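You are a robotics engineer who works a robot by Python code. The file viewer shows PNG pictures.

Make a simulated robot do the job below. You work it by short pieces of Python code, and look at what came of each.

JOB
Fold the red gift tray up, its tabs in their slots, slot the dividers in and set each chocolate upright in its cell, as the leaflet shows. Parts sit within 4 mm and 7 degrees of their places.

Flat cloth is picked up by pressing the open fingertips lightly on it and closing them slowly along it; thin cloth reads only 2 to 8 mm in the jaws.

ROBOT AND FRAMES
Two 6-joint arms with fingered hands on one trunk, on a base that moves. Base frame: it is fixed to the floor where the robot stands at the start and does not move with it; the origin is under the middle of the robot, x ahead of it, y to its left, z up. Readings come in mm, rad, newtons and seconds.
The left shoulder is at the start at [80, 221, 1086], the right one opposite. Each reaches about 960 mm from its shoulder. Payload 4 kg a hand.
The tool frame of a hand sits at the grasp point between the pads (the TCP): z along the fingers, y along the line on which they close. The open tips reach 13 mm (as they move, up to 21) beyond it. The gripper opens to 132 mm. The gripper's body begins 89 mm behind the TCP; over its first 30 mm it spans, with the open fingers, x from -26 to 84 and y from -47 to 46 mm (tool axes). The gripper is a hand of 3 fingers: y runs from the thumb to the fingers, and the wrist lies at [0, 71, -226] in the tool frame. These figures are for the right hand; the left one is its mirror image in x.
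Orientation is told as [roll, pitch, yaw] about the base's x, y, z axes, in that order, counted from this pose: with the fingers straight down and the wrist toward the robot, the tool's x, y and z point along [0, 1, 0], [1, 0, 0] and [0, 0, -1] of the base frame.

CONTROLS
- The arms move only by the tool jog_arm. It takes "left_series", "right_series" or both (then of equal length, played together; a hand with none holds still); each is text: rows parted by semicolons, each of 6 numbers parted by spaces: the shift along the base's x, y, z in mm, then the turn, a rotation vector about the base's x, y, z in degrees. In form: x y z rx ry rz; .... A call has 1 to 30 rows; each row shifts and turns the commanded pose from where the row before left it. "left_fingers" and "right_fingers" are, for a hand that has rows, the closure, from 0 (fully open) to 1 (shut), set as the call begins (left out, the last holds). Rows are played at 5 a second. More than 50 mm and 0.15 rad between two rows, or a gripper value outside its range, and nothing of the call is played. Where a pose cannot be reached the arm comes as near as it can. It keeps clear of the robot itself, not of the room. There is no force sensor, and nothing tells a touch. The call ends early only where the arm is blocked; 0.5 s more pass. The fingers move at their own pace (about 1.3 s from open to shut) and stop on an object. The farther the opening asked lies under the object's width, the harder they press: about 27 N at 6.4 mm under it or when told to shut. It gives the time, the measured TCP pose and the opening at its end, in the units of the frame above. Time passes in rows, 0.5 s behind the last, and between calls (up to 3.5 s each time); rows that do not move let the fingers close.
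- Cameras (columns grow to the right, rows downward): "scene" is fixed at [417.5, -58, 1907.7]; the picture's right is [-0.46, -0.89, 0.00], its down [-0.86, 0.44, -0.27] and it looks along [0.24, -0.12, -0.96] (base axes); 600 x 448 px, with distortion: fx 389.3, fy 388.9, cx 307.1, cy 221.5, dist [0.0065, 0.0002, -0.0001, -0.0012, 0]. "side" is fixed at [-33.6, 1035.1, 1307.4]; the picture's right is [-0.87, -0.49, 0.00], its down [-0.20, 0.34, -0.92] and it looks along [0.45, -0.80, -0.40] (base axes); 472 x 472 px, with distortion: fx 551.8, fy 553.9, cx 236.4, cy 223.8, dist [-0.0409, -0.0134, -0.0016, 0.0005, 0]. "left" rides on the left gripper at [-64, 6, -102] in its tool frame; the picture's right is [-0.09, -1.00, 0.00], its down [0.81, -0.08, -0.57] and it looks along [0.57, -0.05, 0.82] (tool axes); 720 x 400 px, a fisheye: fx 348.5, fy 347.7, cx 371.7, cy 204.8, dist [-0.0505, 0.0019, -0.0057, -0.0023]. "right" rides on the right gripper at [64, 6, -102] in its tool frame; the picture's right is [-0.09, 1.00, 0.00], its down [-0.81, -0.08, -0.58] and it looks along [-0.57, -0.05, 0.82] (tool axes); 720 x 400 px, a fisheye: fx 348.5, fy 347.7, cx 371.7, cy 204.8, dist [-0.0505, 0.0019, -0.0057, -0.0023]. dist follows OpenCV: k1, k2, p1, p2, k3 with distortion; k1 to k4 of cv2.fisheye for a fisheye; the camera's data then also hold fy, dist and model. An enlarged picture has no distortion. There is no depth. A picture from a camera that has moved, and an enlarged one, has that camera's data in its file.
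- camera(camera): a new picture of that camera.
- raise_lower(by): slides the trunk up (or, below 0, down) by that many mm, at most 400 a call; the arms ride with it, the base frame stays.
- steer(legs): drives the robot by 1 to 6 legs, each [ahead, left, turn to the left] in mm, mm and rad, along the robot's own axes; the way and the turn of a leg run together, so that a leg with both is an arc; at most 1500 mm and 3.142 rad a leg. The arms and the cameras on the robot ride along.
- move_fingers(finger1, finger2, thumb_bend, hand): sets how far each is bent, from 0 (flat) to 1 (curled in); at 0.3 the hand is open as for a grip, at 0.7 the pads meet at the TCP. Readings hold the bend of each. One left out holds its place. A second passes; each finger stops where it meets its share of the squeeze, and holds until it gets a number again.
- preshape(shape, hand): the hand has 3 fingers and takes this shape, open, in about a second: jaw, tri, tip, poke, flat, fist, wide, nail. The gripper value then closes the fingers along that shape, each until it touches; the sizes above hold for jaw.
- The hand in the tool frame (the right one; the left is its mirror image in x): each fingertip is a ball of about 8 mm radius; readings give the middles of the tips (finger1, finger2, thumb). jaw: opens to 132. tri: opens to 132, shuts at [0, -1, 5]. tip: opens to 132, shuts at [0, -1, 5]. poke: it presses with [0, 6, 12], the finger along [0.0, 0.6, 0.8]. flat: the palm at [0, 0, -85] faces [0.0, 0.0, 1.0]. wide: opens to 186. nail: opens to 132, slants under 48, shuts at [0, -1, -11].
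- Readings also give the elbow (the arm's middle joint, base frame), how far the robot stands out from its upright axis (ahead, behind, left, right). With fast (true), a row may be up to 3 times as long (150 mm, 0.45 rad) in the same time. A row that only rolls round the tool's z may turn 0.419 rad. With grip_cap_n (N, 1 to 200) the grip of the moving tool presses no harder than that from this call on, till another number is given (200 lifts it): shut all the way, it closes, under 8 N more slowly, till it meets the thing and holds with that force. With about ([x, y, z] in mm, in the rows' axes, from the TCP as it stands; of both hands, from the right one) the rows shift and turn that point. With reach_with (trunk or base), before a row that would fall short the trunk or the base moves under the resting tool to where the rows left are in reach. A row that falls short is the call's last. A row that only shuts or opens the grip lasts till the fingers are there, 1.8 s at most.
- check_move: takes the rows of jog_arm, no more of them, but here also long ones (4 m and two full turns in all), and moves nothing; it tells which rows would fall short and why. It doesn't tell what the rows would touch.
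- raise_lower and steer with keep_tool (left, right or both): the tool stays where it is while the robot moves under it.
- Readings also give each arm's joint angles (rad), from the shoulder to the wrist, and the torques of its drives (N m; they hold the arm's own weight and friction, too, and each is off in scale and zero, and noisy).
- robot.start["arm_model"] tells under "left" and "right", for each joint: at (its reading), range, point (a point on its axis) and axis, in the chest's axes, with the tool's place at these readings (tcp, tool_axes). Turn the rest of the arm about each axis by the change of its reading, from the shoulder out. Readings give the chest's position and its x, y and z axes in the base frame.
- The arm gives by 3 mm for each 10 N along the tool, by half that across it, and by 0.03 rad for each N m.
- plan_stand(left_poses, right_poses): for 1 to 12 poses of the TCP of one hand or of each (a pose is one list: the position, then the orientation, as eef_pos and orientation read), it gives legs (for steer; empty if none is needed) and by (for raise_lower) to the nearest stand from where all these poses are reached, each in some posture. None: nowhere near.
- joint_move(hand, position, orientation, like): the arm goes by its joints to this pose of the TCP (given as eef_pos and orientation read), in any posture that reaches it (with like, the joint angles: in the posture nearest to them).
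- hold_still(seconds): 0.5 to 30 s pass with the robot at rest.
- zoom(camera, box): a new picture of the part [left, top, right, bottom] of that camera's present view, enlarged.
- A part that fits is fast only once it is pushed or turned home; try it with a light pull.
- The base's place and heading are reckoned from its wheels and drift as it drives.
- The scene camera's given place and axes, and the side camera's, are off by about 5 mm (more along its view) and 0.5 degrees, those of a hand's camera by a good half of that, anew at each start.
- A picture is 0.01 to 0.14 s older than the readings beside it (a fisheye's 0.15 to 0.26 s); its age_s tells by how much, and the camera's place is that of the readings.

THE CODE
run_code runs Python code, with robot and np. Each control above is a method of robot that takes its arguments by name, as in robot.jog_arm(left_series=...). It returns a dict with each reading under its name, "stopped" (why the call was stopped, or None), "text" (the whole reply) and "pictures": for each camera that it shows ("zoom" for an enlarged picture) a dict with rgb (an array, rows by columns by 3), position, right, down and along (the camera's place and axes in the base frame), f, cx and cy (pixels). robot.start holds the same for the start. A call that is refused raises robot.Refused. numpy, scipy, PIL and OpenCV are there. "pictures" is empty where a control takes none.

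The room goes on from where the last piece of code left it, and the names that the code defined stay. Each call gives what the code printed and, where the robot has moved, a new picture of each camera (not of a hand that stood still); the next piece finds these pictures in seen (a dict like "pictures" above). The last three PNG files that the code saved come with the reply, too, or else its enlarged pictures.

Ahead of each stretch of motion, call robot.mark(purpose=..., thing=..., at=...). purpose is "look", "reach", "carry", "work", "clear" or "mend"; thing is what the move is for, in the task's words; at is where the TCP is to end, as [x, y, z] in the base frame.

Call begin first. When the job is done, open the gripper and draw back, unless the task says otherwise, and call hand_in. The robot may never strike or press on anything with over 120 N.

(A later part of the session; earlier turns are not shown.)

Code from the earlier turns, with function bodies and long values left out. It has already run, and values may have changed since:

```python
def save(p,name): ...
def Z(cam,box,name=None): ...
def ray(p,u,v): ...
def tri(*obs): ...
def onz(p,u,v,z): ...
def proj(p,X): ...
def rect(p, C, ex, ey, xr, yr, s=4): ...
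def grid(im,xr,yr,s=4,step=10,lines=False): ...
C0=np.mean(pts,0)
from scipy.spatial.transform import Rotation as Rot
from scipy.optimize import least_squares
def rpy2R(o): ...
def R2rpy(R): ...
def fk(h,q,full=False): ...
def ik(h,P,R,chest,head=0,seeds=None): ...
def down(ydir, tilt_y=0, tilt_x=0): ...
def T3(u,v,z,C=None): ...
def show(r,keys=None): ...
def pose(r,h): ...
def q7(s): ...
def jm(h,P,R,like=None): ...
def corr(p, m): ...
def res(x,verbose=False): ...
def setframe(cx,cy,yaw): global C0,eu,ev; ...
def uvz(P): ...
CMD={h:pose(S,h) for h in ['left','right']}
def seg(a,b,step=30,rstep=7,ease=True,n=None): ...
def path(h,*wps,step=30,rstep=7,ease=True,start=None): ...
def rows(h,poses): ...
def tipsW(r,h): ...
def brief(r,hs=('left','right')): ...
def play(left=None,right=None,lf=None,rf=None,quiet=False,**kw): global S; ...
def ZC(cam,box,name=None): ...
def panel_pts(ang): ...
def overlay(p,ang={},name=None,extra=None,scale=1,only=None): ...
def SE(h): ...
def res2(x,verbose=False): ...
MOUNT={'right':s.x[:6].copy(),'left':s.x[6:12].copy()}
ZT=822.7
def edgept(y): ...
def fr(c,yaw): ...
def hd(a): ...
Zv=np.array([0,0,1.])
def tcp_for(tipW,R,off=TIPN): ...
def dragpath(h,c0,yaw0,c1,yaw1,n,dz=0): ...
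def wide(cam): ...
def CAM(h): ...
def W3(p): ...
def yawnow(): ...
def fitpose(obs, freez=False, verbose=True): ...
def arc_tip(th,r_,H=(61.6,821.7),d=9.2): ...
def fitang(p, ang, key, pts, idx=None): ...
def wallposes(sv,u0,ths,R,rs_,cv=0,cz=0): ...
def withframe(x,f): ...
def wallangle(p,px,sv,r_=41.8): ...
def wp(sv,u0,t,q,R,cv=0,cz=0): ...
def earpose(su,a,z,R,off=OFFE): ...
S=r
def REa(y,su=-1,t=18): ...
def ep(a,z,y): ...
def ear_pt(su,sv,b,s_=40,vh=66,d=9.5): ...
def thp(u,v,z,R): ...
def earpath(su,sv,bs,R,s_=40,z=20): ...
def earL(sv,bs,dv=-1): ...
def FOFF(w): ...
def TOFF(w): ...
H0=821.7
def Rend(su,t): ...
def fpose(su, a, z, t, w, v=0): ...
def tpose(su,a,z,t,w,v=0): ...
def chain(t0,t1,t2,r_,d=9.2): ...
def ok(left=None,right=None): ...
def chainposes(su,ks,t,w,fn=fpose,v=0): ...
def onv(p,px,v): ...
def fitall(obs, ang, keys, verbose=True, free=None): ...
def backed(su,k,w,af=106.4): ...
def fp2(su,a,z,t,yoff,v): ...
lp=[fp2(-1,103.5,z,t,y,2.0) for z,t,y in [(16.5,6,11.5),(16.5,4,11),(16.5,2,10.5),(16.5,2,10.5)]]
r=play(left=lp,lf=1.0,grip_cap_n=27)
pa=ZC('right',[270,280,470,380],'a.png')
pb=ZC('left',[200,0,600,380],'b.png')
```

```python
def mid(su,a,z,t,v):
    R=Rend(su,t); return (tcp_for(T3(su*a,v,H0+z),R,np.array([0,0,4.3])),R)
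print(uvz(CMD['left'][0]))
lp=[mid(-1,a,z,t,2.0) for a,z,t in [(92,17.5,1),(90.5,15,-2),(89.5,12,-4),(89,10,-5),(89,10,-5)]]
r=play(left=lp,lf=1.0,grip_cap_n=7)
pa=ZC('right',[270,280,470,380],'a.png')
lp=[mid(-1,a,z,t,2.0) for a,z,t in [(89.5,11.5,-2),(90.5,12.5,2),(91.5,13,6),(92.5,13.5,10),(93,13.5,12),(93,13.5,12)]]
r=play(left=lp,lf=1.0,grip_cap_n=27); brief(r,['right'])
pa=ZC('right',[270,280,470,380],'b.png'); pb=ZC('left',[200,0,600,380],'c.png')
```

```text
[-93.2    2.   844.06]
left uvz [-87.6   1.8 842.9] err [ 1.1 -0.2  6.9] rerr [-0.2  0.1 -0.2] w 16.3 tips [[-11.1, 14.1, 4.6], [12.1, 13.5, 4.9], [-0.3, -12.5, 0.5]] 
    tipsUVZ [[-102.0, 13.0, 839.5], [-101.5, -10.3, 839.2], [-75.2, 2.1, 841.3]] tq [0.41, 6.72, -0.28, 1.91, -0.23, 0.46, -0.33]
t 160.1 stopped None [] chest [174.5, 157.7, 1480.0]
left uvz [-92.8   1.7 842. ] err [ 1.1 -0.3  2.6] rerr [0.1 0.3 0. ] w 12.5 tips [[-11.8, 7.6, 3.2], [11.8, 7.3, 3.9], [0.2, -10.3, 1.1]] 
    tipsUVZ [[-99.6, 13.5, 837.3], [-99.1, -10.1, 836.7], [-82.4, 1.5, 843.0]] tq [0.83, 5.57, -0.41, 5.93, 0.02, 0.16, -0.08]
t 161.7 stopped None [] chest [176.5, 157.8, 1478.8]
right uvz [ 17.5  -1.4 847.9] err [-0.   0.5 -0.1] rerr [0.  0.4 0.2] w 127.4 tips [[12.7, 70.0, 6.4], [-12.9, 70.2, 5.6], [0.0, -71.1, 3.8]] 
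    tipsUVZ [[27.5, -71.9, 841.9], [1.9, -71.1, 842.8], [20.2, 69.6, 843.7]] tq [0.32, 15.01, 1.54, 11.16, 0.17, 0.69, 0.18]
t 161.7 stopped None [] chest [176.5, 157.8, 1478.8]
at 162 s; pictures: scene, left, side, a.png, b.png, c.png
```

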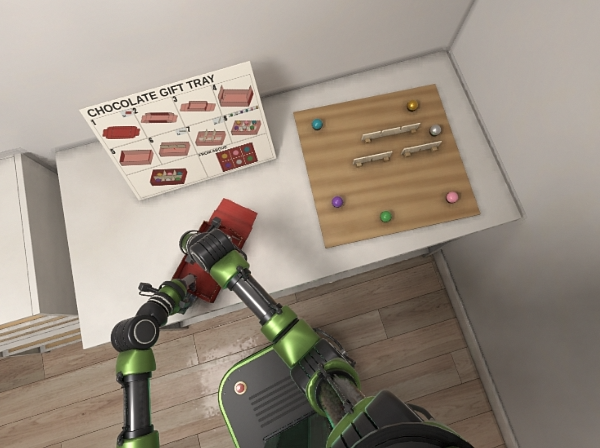

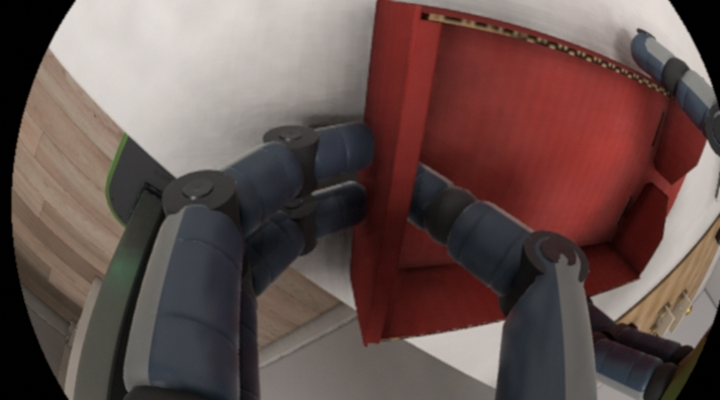

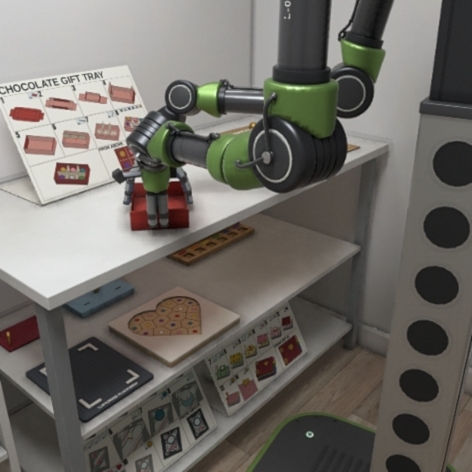

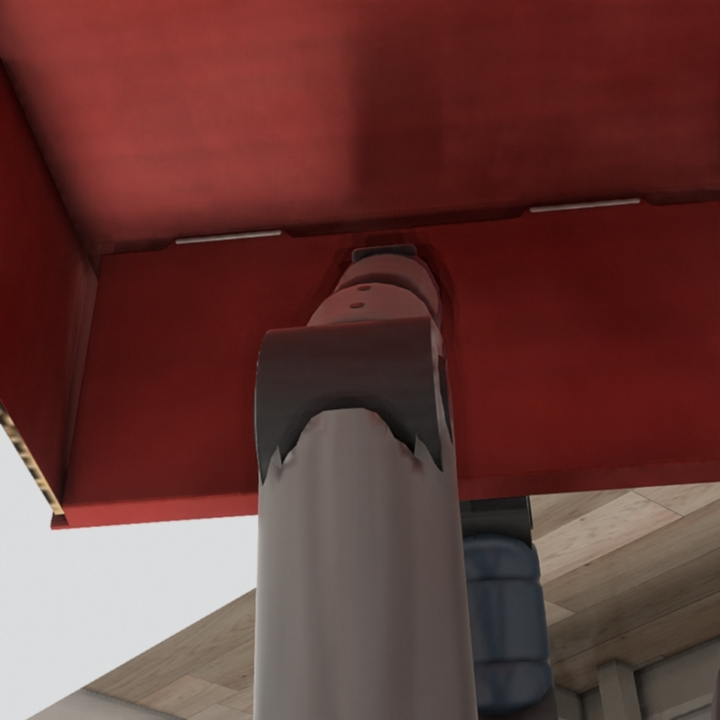

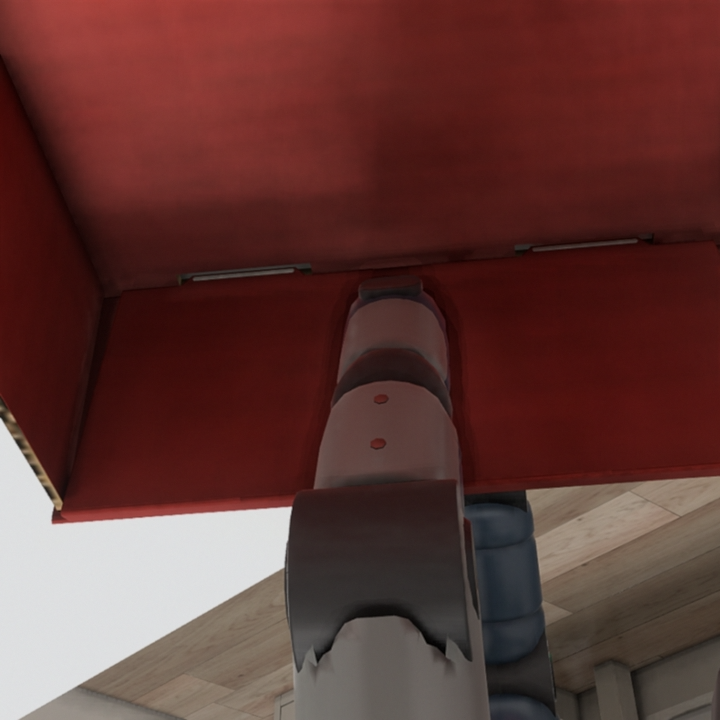

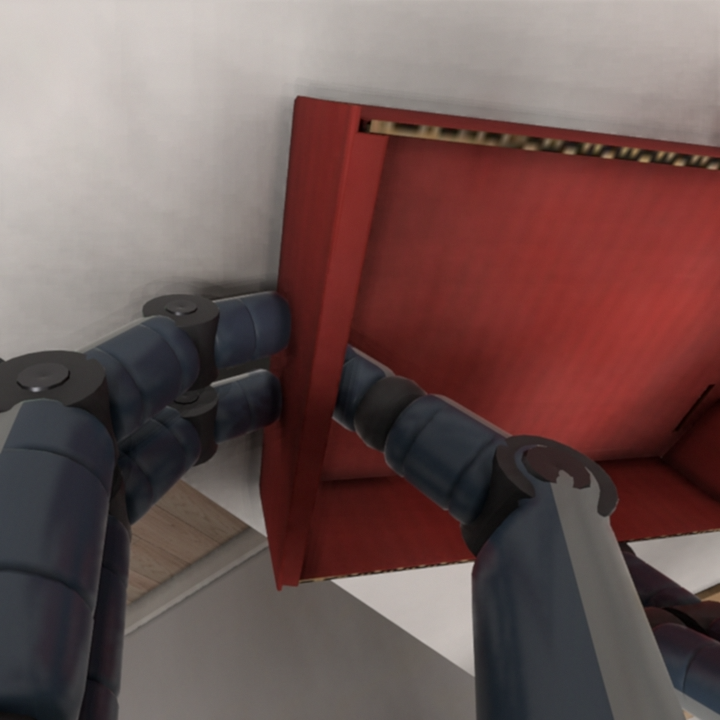

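```python
import inspect
print(CMD)
p1=ZC('right',[90,0,610,400],'r1.png')
p2=ZC('left',[110,0,630,400],'l1.png')
```

```text
{'left': (array([640.14, 185.19, 839.41]), array([[-0.79, -0.6 ,  0.13],
       [-0.62,  0.77, -0.16],
       [ 0.  , -0.21, -0.98]])), 'right': (array([705.83,  95.11, 848.  ]), array([[ 0.58, -0.81, -0.  ],
       [-0.81, -0.58, -0.  ],
       [ 0.  , -0.  , -1.  ]]))}
at 162 s; pictures: r1.png, l1.png
```

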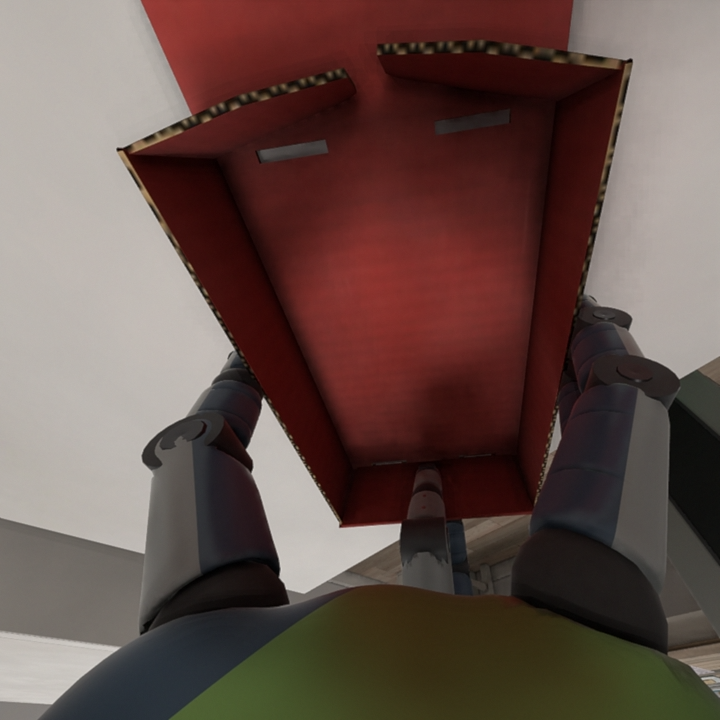

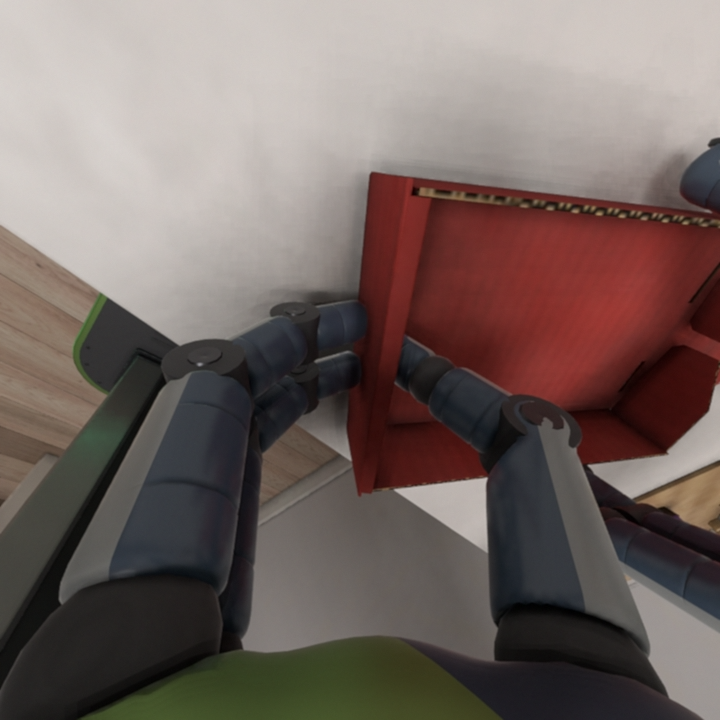

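```python
def zbox(p,px,py,half,cam):
    # box in raw camera px around the point px,py of zoom picture p
    o,d=ray(p,px,py); c=robot.camera(camera=cam)['pictures'][cam]
    c=corr(c,MOUNT[cam]); uv=proj(c,(o+d*150)[None])[0]
    return [int(uv[0]-half),int(uv[1]-half),int(uv[0]+half),int(uv[1]+half)]
b=zbox(p1,435,470,55,'right'); print(b)
p3=ZC('right',b,'r2.png')
print(S['text'])
```

```text
[333, 265, 443, 375]
clock: 161.7
left_eef_pos: [640.6, 184.1, 842.0]
left_orientation: [0.003, 0.204, 2.237]
left_grip_width: 12.5
left_shape: wide
left_bend: [0.71, 0.71, 0.66]
left_fingertips: [[-11.8, 7.6, 3.2], [11.8, 7.3, 3.9], [0.2, -10.3, 1.1]]
left_joint angles: [-0.309, -0.133, 0.0, 1.656, 0.639, -0.822, 2.283]
left_joint torques: [0.83, 5.57, -0.41, 5.93, 0.02, 0.16, -0.08]
left_elbow: [243.7, 382.0, 1102.8]
right_eef_pos: [706.2, 95.4, 847.9]
right_orientation: [-0.005, -0.006, -2.515]
right_grip_width: 127.4
right_shape: wide
right_bend: [0.32, 0.32, 0.32]
right_fingertips: [[12.7, 70.0, 6.4], [-12.9, 70.2, 5.6], [0.0, -71.1, 3.8]]
right_joint angles: [-0.297, 0.091, 0.0, 1.492, 0.269, -0.937, 2.719]
right_joint torques: [0.32, 15.01, 1.54, 11.16, 0.17, 0.69, 0.18]
right_elbow: [318.2, -39.9, 1111.7]
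left joints allow a turn about the tool's z of: [2.094, -0.349]
trunk travel left (down, up): [-732.0, 108.0]
robot x, y, heading: [173.5, 157.8, -0.007]
stands out: [604.0, 290.0, 311.0, 311.0]
chest position: [176.5, 157.8, 1478.8]
chest axes: [[1.0, -0.009, -0.0016], [0.009, 1.0, 0.0001], [0.0016, -0.0001, 1.0]]
at 162 s; pictures: r2.png
```

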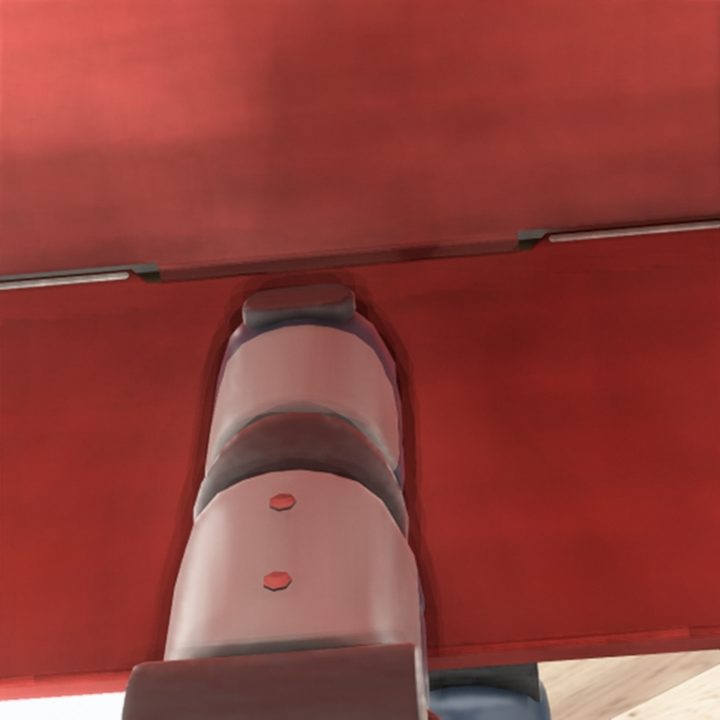

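```python
p4=ZC('right',[318,282,372,336],'r3.png')
p5=ZC('right',[405,275,459,329],'r4.png')
```

```text
at 162 s; pictures: r3.png, r4.png
```

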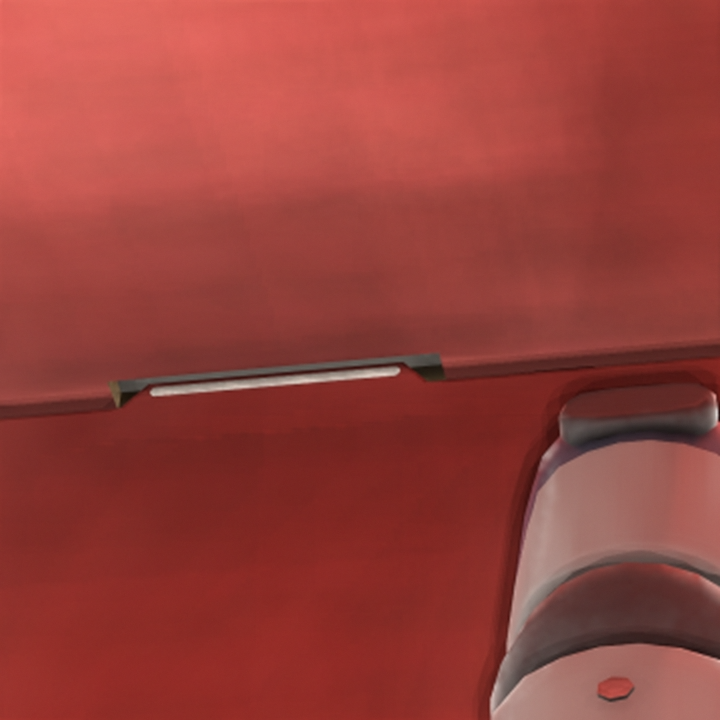

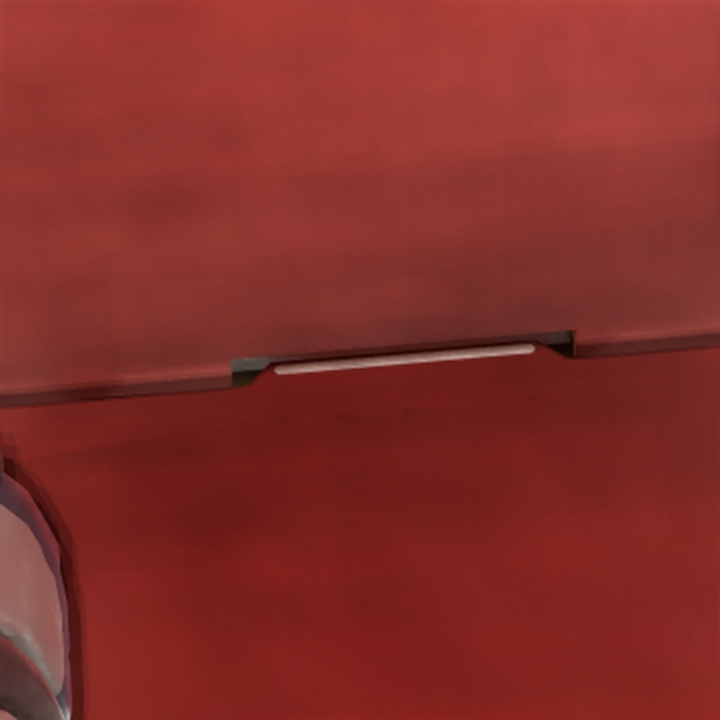

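```python
chest=np.array([176.5,157.8,1478.8])
SAVE=(C0.copy(),yawnow())
print(SAVE)
P,R=pose(S,'right'); print(ik('right',P,R,chest,-0.007))
for th in range(0,360,30):
    R=down(-hd(th)); print(th,[q.round(2).tolist() for q in ik('right',np.array([700,-100,850.]),R,chest,-0.007)])
def test_end(cx,cy,yaw,chest,head=0):
    setframe(cx,cy,yaw)
    L=[fpose(1,205,12,42,48),fpose(1,*chain(60,23,20,26),42,48),tpose(1,162,57,35,34),tpose(1,*chain(90.5,63,63,25),26,28.5),mid(1,93,10,-5,0),mid(1,93,13.5,12,0)]
    print((cx,cy,yaw),chest)
    for P,R in L: print('   ',[q.round(2).tolist() for q in ik('right',P,R,chest,head)])
    setframe(SAVE[0][0],SAVE[0][1],SAVE[1])
for c in [(696,110,12),(690,60,12),(698,0,12),(690,110,0)]:
    test_end(*c,chest)
```

```text
(array([696.52, 110.07, 822.5 ]), np.float64(38.10651352912492))
[array([-0.29,  0.09,  1.48, -2.86,  0.93, -0.43]), array([-0.29,  0.09,  1.48,  0.27, -0.93,  2.71])]
0 []
30 [[0.18, 0.03, 1.56, -2.65, 1.08, -0.83], [0.18, 0.03, 1.56, 0.49, -1.08, 2.31]]
60 [[0.23, 0.12, 1.46, -2.47, 1.39, -1.34], [0.23, 0.12, 1.46, 0.68, -1.39, 1.8]]
90 [[0.23, 0.22, 1.33, -2.46, 1.7, -1.77], [0.23, 0.22, 1.32, 0.68, -1.7, 1.37]]
120 [[0.19, 0.32, 1.19, -2.6, 1.96, -2.2], [0.19, 0.32, 1.19, 0.55, -1.96, 0.94]]
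150 []
180 []
210 []
240 [[-0.06, 0.29, 1.23, -0.6, -1.89, -1.08], [-0.06, 0.29, 1.23, 2.54, 1.89, 2.06]]
270 [[-0.08, 0.19, 1.37, -0.7, -1.61, -1.5], [-0.08, 0.19, 1.37, 2.45, 1.61, 1.64]]
300 [[-0.07, 0.09, 1.5, -0.64, -1.29, -1.94], [-0.07, 0.09, 1.5, 2.5, 1.29, 1.2]]
330 [[-0.0, 0.01, 1.58, -0.39, -1.0, -2.51], [-0.0, 0.01, 1.58, 2.75, 1.0, 0.63]]
(696, 110, 12) [ 176.5  157.8 1478.8]
    []
    [[0.24, 0.45, 0.86, -1.84, 1.96, -1.91], [0.24, 0.46, 0.86, 1.3, -1.96, 1.23]]
    []
    [[0.15, 0.39, 0.92, -2.08, 1.78, -1.95], [0.15, 0.39, 0.92, 1.07, -1.78, 1.19]]
    [[-0.07, 0.26, 1.24, -2.54, 1.6, -1.72], [-0.07, 0.26, 1.24, 0.6, -1.6, 1.42]]
    [[0.07, 0.32, 1.09, -2.27, 1.69, -1.86], [0.07, 0.32, 1.09, 0.87, -1.69, 1.28]]
(690, 60, 12) [ 176.5  157.8 1478.8]
    []
    []
    []
    [[0.25, 0.4, 0.9, -2.12, 1.86, -2.01], [0.25, 0.4, 0.9, 1.03, -1.86, 1.13]]
    [[0.04, 0.24, 1.27, -2.55, 1.66, -1.81], [0.04, 0.24, 1.27, 0.59, -1.66, 1.34]]
    [[0.17, 0.32, 1.09, -2.3, 1.77, -1.93], [0.17, 0.32, 1.09, 0.84, -1.77, 1.21]]
(698, 0, 12) [ 176.5  157.8 1478.8]
    []
    []
    []
    [[0.35, 0.51, 0.72, -2.18, 1.9, -2.13], [0.35, 0.51, 0.72, 0.96, -1.9, 1.01]]
    [[0.16, 0.28, 1.21, -2.57, 1.72, -1.92], [0.16, 0.28, 1.21, 0.57, -1.72, 1.22]]
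    [[0.28, 0.39, 0.98, -2.34, 1.82, -2.04], [0.28, 0.39, 0.98, 0.8, -1.82, 1.1]]
(690, 110, 0) [ 176.5  157.8 1478.8]
    [[0.46, 0.42, 0.72, -1.9, 1.92, -2.08], [0.46, 0.42, 0.72, 1.24, -1.92, 1.06]]
    [[0.29, 0.23, 1.2, -1.76, 1.84, -1.76], [0.29, 0.23, 1.19, 1.38, -1.84, 1.38]]
    [[0.43, 0.33, 0.97, -1.96, 1.9, -1.96], [0.43, 0.33, 0.97, 1.19, -1.9, 1.19]]
    [[0.18, 0.2, 1.2, -2.02, 1.66, -1.8], [0.18, 0.2, 1.2, 1.13, -1.66, 1.34]]
    [[-0.07, 0.16, 1.38, -2.53, 1.51, -1.53], [-0.07, 0.16, 1.38, 0.61, -1.51, 1.61]]
    [[0.08, 0.17, 1.3, -2.24, 1.58, -1.7], [0.08, 0.17, 1.3, 0.9, -1.58, 1.44]]
at 162 s; pictures: none, as the robot has not moved
```

```python
robot.mark(purpose='work',thing='left end of the gift tray: check that the tabs hold',at=[float(x) for x in mid(-1,92,16,4,2.0)[0]])
L=[CMD['left']]+path('left',(*mid(-1,92,16,4,2.0),10))
ok(left=L)
play(left=L,lf=1-30/185)
p1=ZC('right',[310,240,470,400],'r1.png')
p2=ZC('left',[110,0,630,400],'l1.png')
```

```text
left uvz [-91.5   2.5 842.4] err [0.8 0.5 0.4] rerr [ 0.1  0.2 -0.4] w 30.5 tips [[-12.3, 23.2, 4.7], [12.0, 22.8, 4.8], [-0.3, -24.1, 4.3]] 
    tipsUVZ [[-114.2, 14.9, 836.1], [-114.0, -9.4, 836.1], [-67.2, 2.6, 839.7]] tq [-0.36, 11.23, -0.37, 7.72, 0.14, 0.42, -0.07]
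t 163.6 stopped None [] chest [176.9, 157.8, 1478.8]
at 164 s; pictures: scene, left, side, r1.png, l1.png
```

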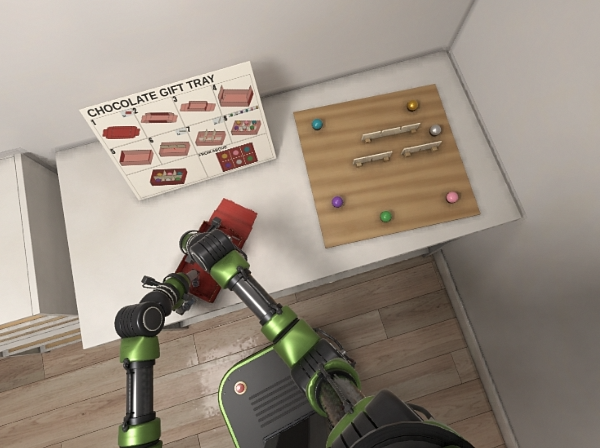

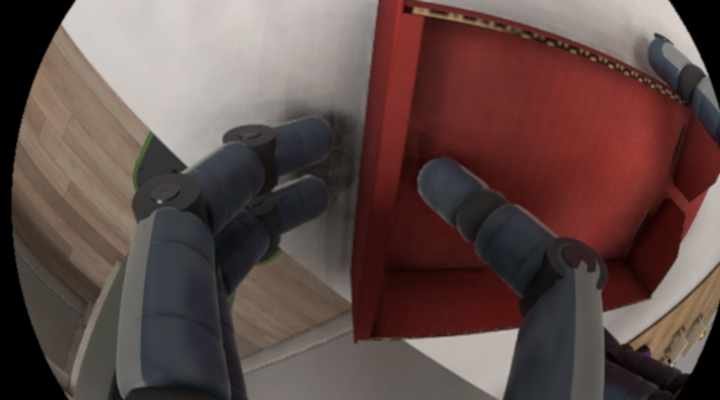

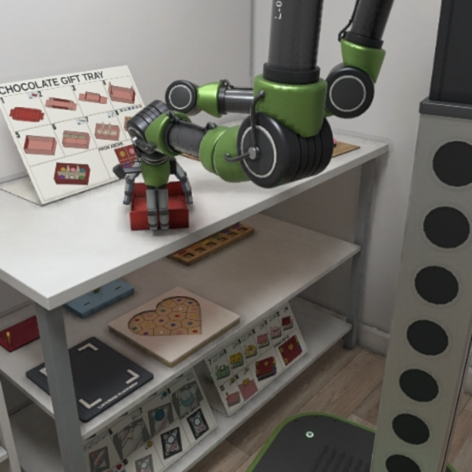

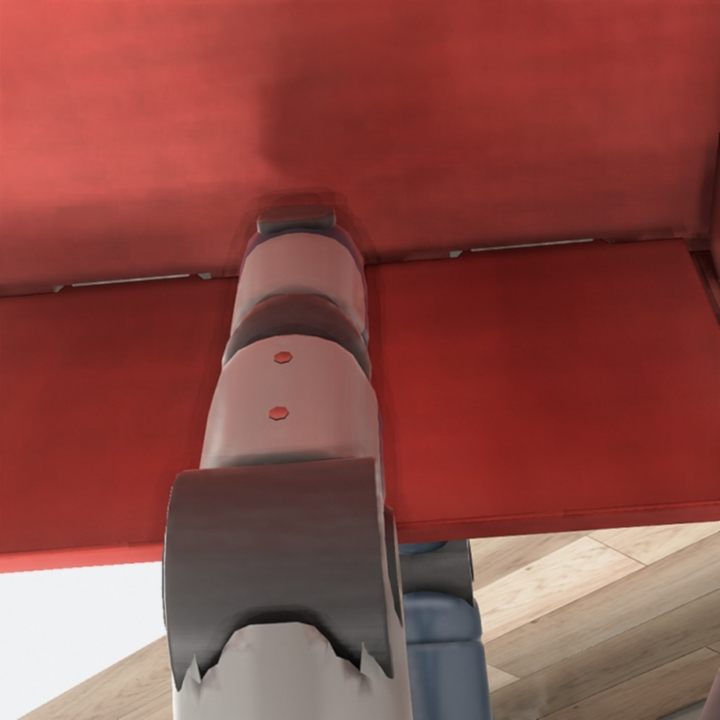

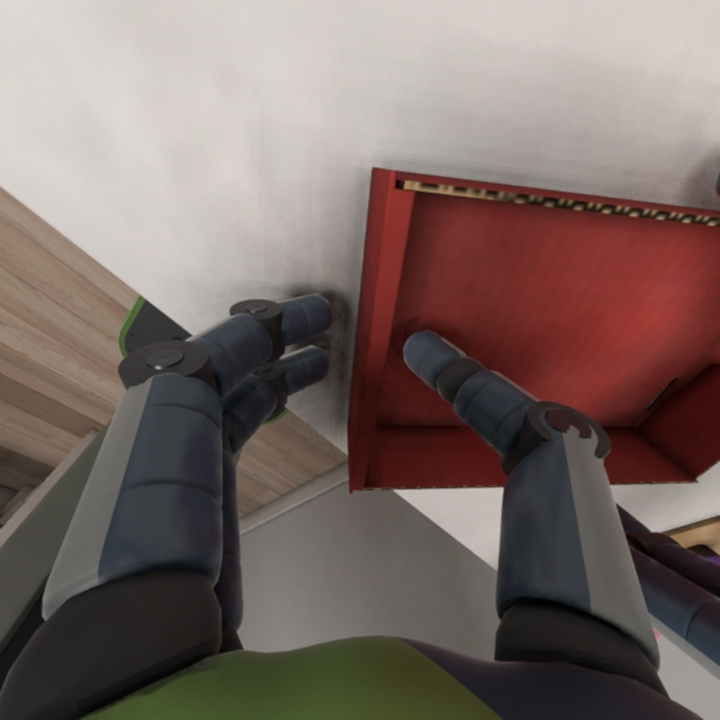

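```python
robot.mark(purpose='clear',thing='long walls of the gift tray',at=[float(x) for x in T3(30,0,905)])
Pr,Rr=CMD['right']
Rt=[CMD['right']]*2+path('right',(T3(30,0,905),Rr,16))
L=path('left',(*mid(-1,92,18,4,2.0),10))
ok(left=L,right=Rt)
play(left=L,lf=1.0,right=Rt,rf=1-150/185,grip_cap_n=27)
p1=ZC('right',[90,0,610,400],'r1.png')
p2=ZC('left',[200,0,720,400],'l1.png')
```

```text
left uvz [-94.   -0.  844.8] err [-1.7 -2.   0.8] rerr [ 0.1  0.2 -0.4] w 5.6 tips [[-12.6, 6.9, 5.4], [12.1, 8.3, 3.6], [-0.1, -10.4, 1.6]] 
    tipsUVZ [[-100.4, 12.6, 838.9], [-102.1, -12.1, 840.7], [-83.5, -0.0, 843.9]] tq [0.64, 11.52, -0.32, 7.64, 0.22, 0.44, -0.11]
right uvz [ 28.8   0.6 906.2] err [-1.2  0.6  1.2] rerr [ 0.2  0.2 -0.1] w 148.5 tips [[12.4, 82.5, 0.3], [-11.8, 82.2, 0.3], [-0.5, -85.2, -1.4]] 
    tipsUVZ [[37.6, -82.3, 905.9], [13.4, -81.0, 906.0], [32.0, 85.8, 907.5]] tq [0.62, 16.63, 1.01, 11.86, 0.24, 0.6, 0.08]
t 165.5 stopped None [] chest [176.9, 157.9, 1478.8]
at 165 s; pictures: scene, right, left, side, r1.png, l1.png
```

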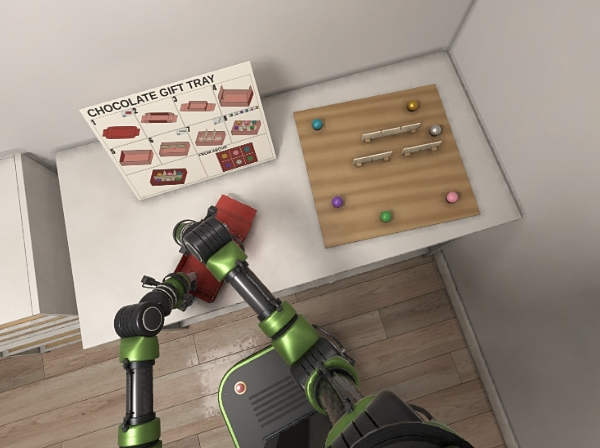

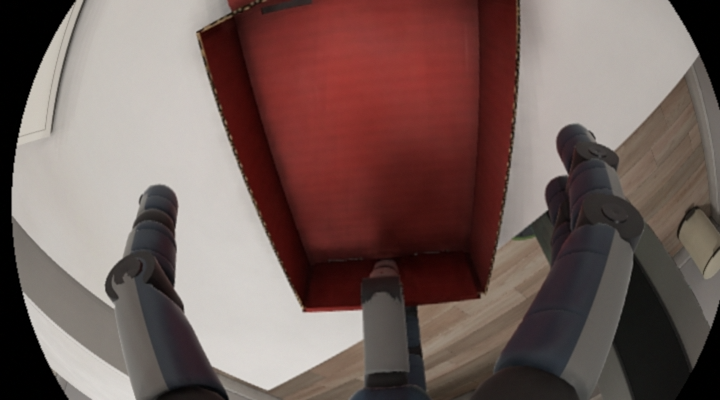

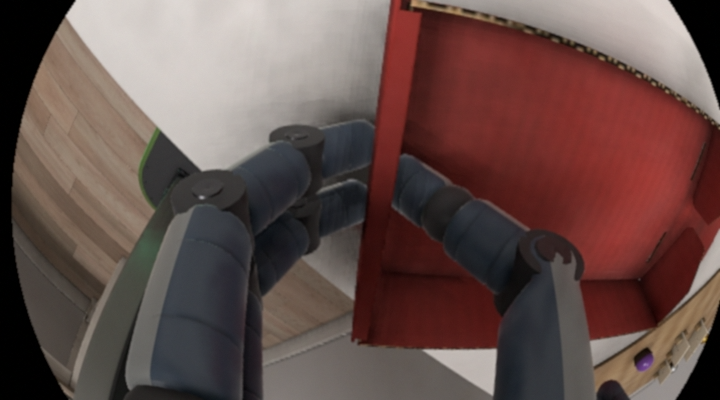

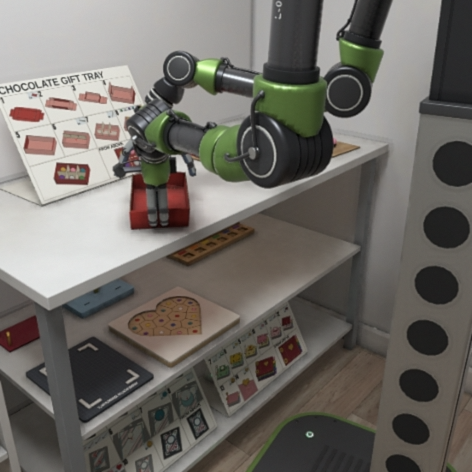

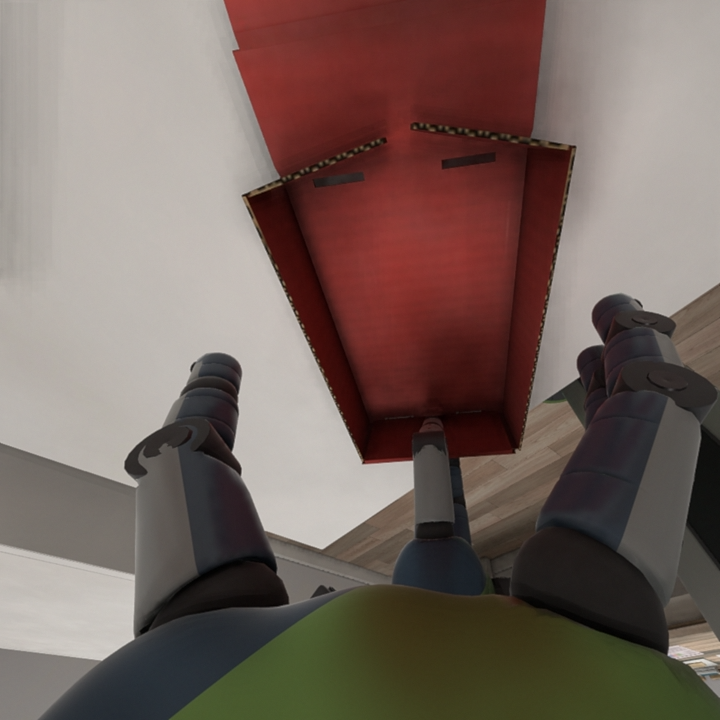

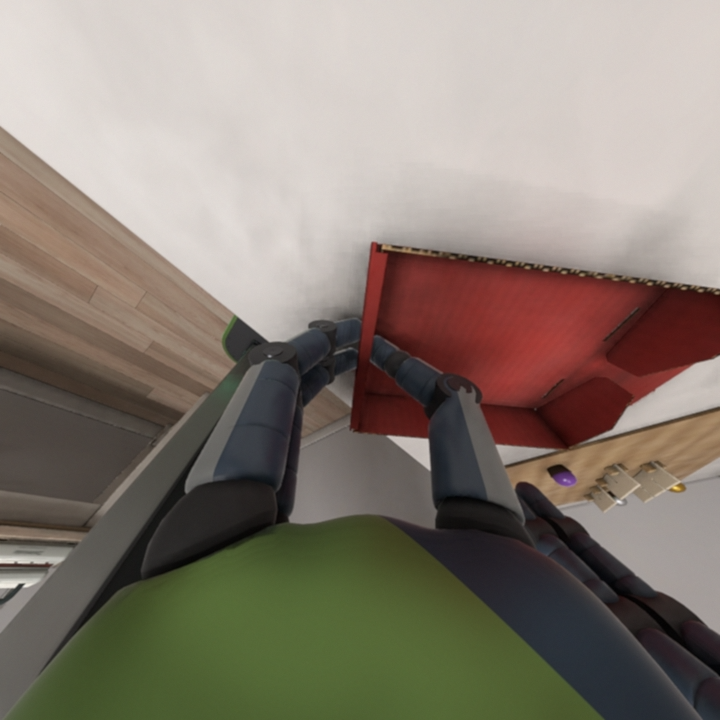

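```python
def X6(x,pts):
    # x: cx,cy,cz,yaw,pitch(R end up),roll ; pts in tray frame (u,v,h) with h=0 floor top
    a=np.radians(x[3]); v_=np.array([np.cos(a),np.sin(a),0]); u_=np.array([np.sin(a),-np.cos(a),0])
    B=np.stack([u_,v_,Zv],1)@Rot.from_euler('y',-x[4],degrees=True).as_matrix()@Rot.from_euler('x',x[5],degrees=True).as_matrix()
    return np.array(x[:3])+np.atleast_2d(pts)@B.T
def wt(su,sv,a): a=np.radians(a); return [su*94.2,sv*(61.6+41.8*np.cos(a)),41.8*np.sin(a)-1]
def rs(x):
    pts=[wt(1,1,x[6]),wt(1,-1,x[7]),[91.85,45.5,0],[91.85,19.7,0],[91.85,-19.7,0],[91.85,-45.5,0],[138.8,62.2,0],[-97.4,62.2,42.4],[-97.4,-62.2,42.4]]
    px=[(244,196),(574,148),(314,183.5),(363.5,177),(442,164),(495,157.5),(233,50),(361,464),(522,454)]
    return (proj(p1,X6(x,pts))-np.array(px)).ravel()
s_=least_squares(rs,[C0[0],C0[1],ZT,yawnow(),5,0,90,90]); print(s_.x.round(1),s_.fun.round(1))
print([uvz(q).round(1) for q in X6(s_.x,[[-96.4,0,0],[96.4,0,0],[184,0,0]])])
```

```text
[698.1 105.9 832.9  37.2   4.5  -0.1  90.3  85.9] [ 0.   0.1 -0.2 -1.   0.2  0.   0.6 -0.9  0.9  0.3  1.3 -1.2 -0.8  1.5  2.2  1.7 -5.3  0.2]
[array([-91.8,   0.3, 825.2]), array([100.4,  -2.8, 840.5]), array([187.7,  -4.2, 847.4])]
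at 165 s; pictures: none, as the robot has not moved
```

```python
X0=s_.x.copy()
L=dragpath('left',(698.1,105.9),37.2,(675,120),-10,11,dz=6)
setframe(675,120,-10)
Pa,Ra=fpose(1,214,66,32,48); Pb,Rb=fpose(1,210,13,42,48)
Rt=path('right',(Pa,Ra,30),rstep=7)
Rt+=path('right',(Pb,Rb,20),start=Rt[-1])
print(len(L),len(Rt),[uvz(p).round(0).tolist() for p,_ in Rt])
ok(left=L,right=Rt)
robot.mark(purpose='carry',thing='gift tray, turned so that its right end can be folded',at=[float(x) for x in L[-1][0]])
play(left=L,right=Rt,rf=1-48/185)
p1=ZC('right',[90,0,610,400],'r1.png')
p2=ZC('left',[200,0,720,400],'l1.png')
```

```text
11 14 [[37.0, 42.0, 905.0], [51.0, 38.0, 906.0], [68.0, 34.0, 906.0], [88.0, 28.0, 906.0], [108.0, 23.0, 907.0], [128.0, 17.0, 907.0], [147.0, 12.0, 908.0], [165.0, 7.0, 908.0], [179.0, 3.0, 909.0], [190.0, 0.0, 909.0], [190.0, 0.0, 899.0], [190.0, 0.0, 884.0], [190.0, 0.0, 870.0], [190.0, 0.0, 860.0]]
left uvz [-94.6   0.4 850.5] err [ 2.  -1.4  0.5] rerr [ 0.3  0.3 -0.3] w 5.5 tips [[-12.6, 6.9, 5.4], [12.1, 8.3, 3.6], [-0.1, -10.4, 1.6]] 
    tipsUVZ [[-101.3, 12.9, 844.6], [-102.5, -11.8, 846.4], [-84.1, 0.6, 849.6]] tq [-0.41, 17.12, -0.14, 7.67, 0.37, -0.06, -0.04]
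right uvz [188.9   1.2 858.1] err [-0.7  1.2 -1.7] rerr [-0.  -0.   0.2] w 47.2 tips [[11.8, 32.4, 4.6], [-12.2, 32.3, 4.8], [-0.2, -32.3, 3.7]] 
    tipsUVZ [[209.8, 13.1, 833.0], [209.7, -10.9, 832.9], [162.4, 0.9, 877.0]] tq [0.45, 14.2, 0.97, 10.39, 1.08, -0.02, 0.14]
t 168.8 stopped None [] chest [177.1, 157.2, 1478.7]
at 169 s; pictures: scene, right, left, side, r1.png, l1.png
```

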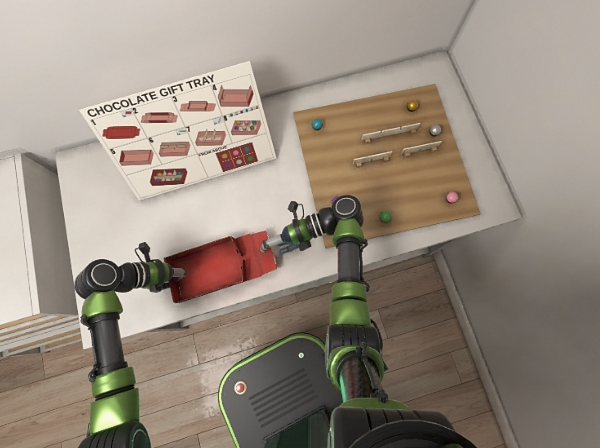

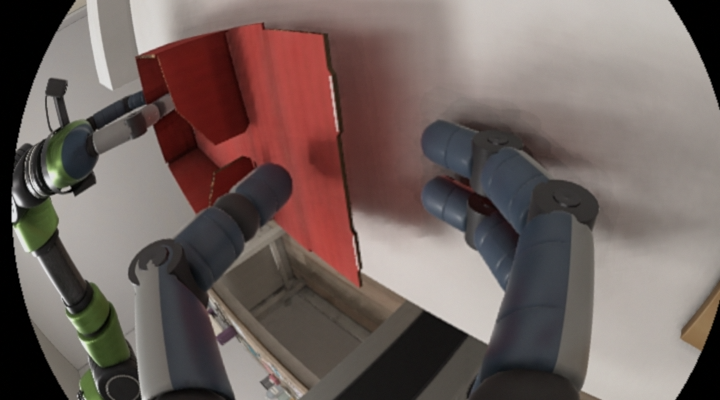

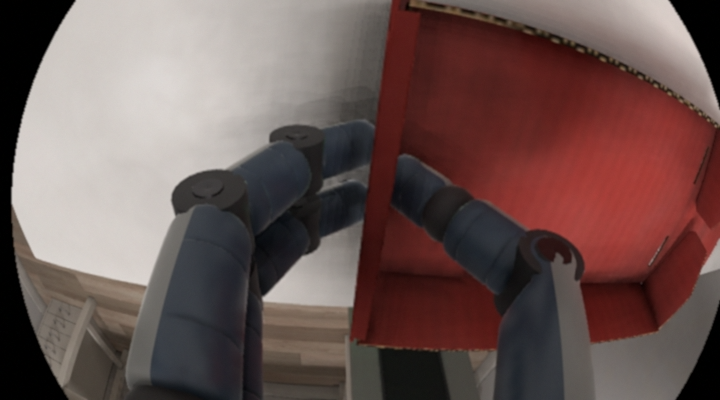

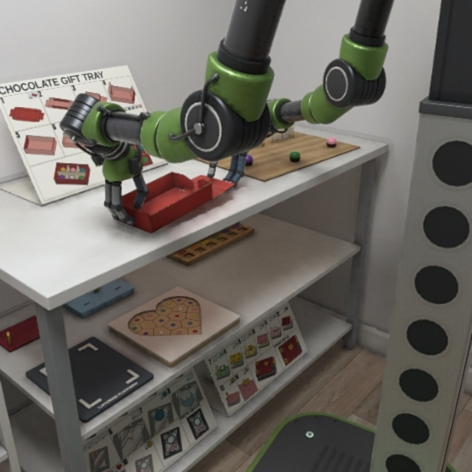

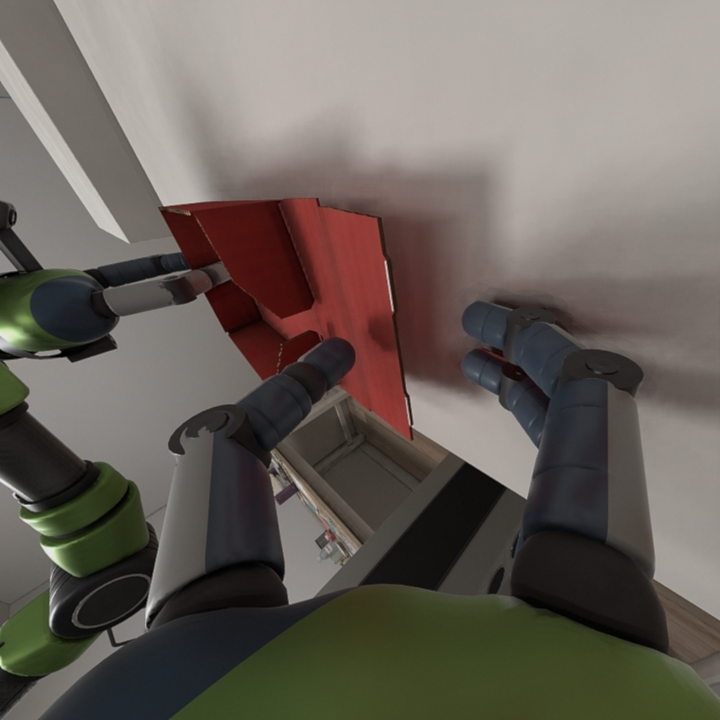

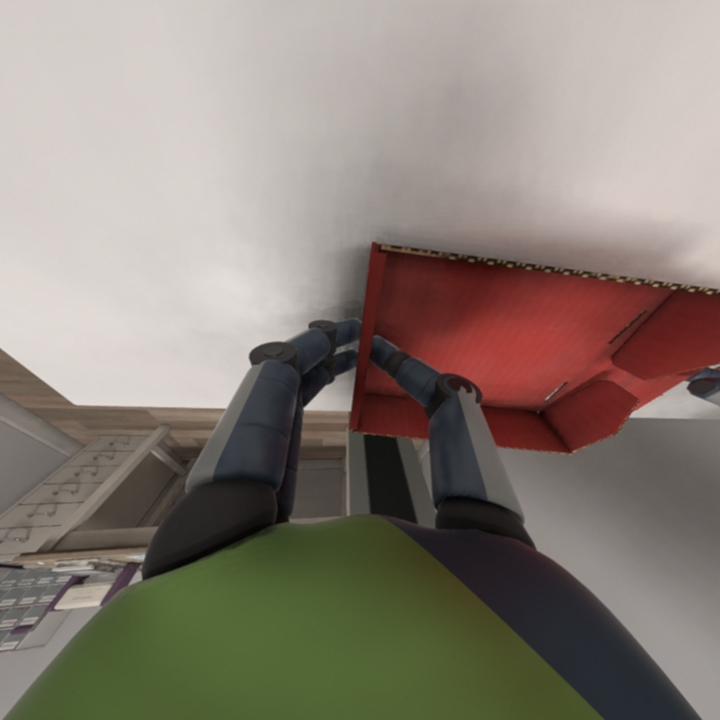

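```python
def rs(x):
    pts=[[183.8,56.1,0],[183.8,-56.1,0],[138.8,62.2,0],wt(1,1,90),[-97.4,62.2,42.4],wt(1,-1,87)]
    px=[(381,217),(412,439),(318,199),(192,213),(160,207),(264,381)]
    return np.r_[(proj(p1,X6(x,pts))-np.array(px)).ravel()[:10],x[5]*1.0]
s_=least_squares(rs,[C0[0],C0[1],ZT+15,yawnow(),5,0]); print(s_.x.round(1),s_.fun.round(1))
print([uvz(q).round(1) for q in X6(s_.x,[[-96.4,0,0],[96.4,0,0],[184,0,0]])])
```

```text
[672.3 119.9 839.9 -10.2   6.   -0.4] [-1.3  0.7  1.1  0.9 -0.4 -0.7  1.8 -1.  -1.   0.2 -0.4]
[array([-95.3,  -2.4, 829.7]), array([ 96.4,  -2.9, 850. ]), array([183.5,  -3.1, 859.3])]
at 169 s; pictures: none, as the robot has not moved
```

```python
setframe(672.3,119.9,-10.2)
Pl,Rl=CMD['left']
Rt=path('right',(*fpose(1,173,18,42,48),14))
L=[CMD['left']]*2+seg(CMD['left'],(Pl-7*Zv,Rl),n=2)
ok(left=L,right=Rt)
robot.mark(purpose='reach',thing='right end flap of the gift tray',at=[float(x) for x in Rt[-1][0]])
play(left=L,right=Rt,quiet=True)
Rp=Rend(-1,-3)
Pa=tpose(-1,11,19.5,-3,80,1.0)[0]; Pb=tpose(-1,10,9.0-2.5,-3,80,1.0)[0]
L=seg(CMD['left'],(Pa,Rp),n=4); L+=seg(L[-1],(Pb,Rp),n=3)
print([uvz(p).round(1).tolist() for p,_ in L])
ok(left=L)
robot.mark(purpose='work',thing='hold the gift tray flat on the table',at=[float(x) for x in Pb])
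play(left=L,lf=1-80/185)
brief(S,['right'])
p1=ZC('right',[90,0,610,400],'r1.png')
p2=ZC('left',[320,0,720,400],'l1.png')
```

```text
[[-89.5, 3.5, 844.0], [-78.2, 2.6, 845.5], [-66.9, 1.6, 847.0], [-59.2, 1.0, 848.0], [-58.9, 1.0, 844.2], [-58.5, 1.0, 838.9], [-58.2, 1.0, 835.0]]
left uvz [-55.6   0.5 838.4] err [ 2.6 -0.5  3.4] rerr [-0.3  0.3 -0.4] w 81.5 tips [[-12.0, 47.9, 5.6], [11.6, 48.3, 5.2], [-0.3, -50.3, 3.9]] 
    tipsUVZ [[-103.6, 12.8, 835.0], [-104.1, -10.8, 835.5], [-5.5, 0.4, 832.2]] tq [0.01, 14.36, -0.29, 5.35, 0.21, 0.01, -0.14]
t 172.0 stopped None [] chest [176.7, 156.3, 1479.9]
right uvz [151.8   0.6 863.9] err [-0.8  0.6 -0.9] rerr [-0.2 -0.1  0.3] w 48.1 tips [[11.8, 33.1, 5.3], [-12.3, 33.4, 5.7], [-0.2, -32.3, 3.7]] 
    tipsUVZ [[172.9, 12.5, 837.9], [172.9, -11.6, 837.4], [125.3, 0.2, 882.7]] tq [0.61, 14.49, 1.15, 11.32, 1.61, -0.26, 0.11]
t 172.0 stopped None [] chest [176.7, 156.3, 1479.9]
at 172 s; pictures: scene, right, left, side, r1.png, l1.png
```

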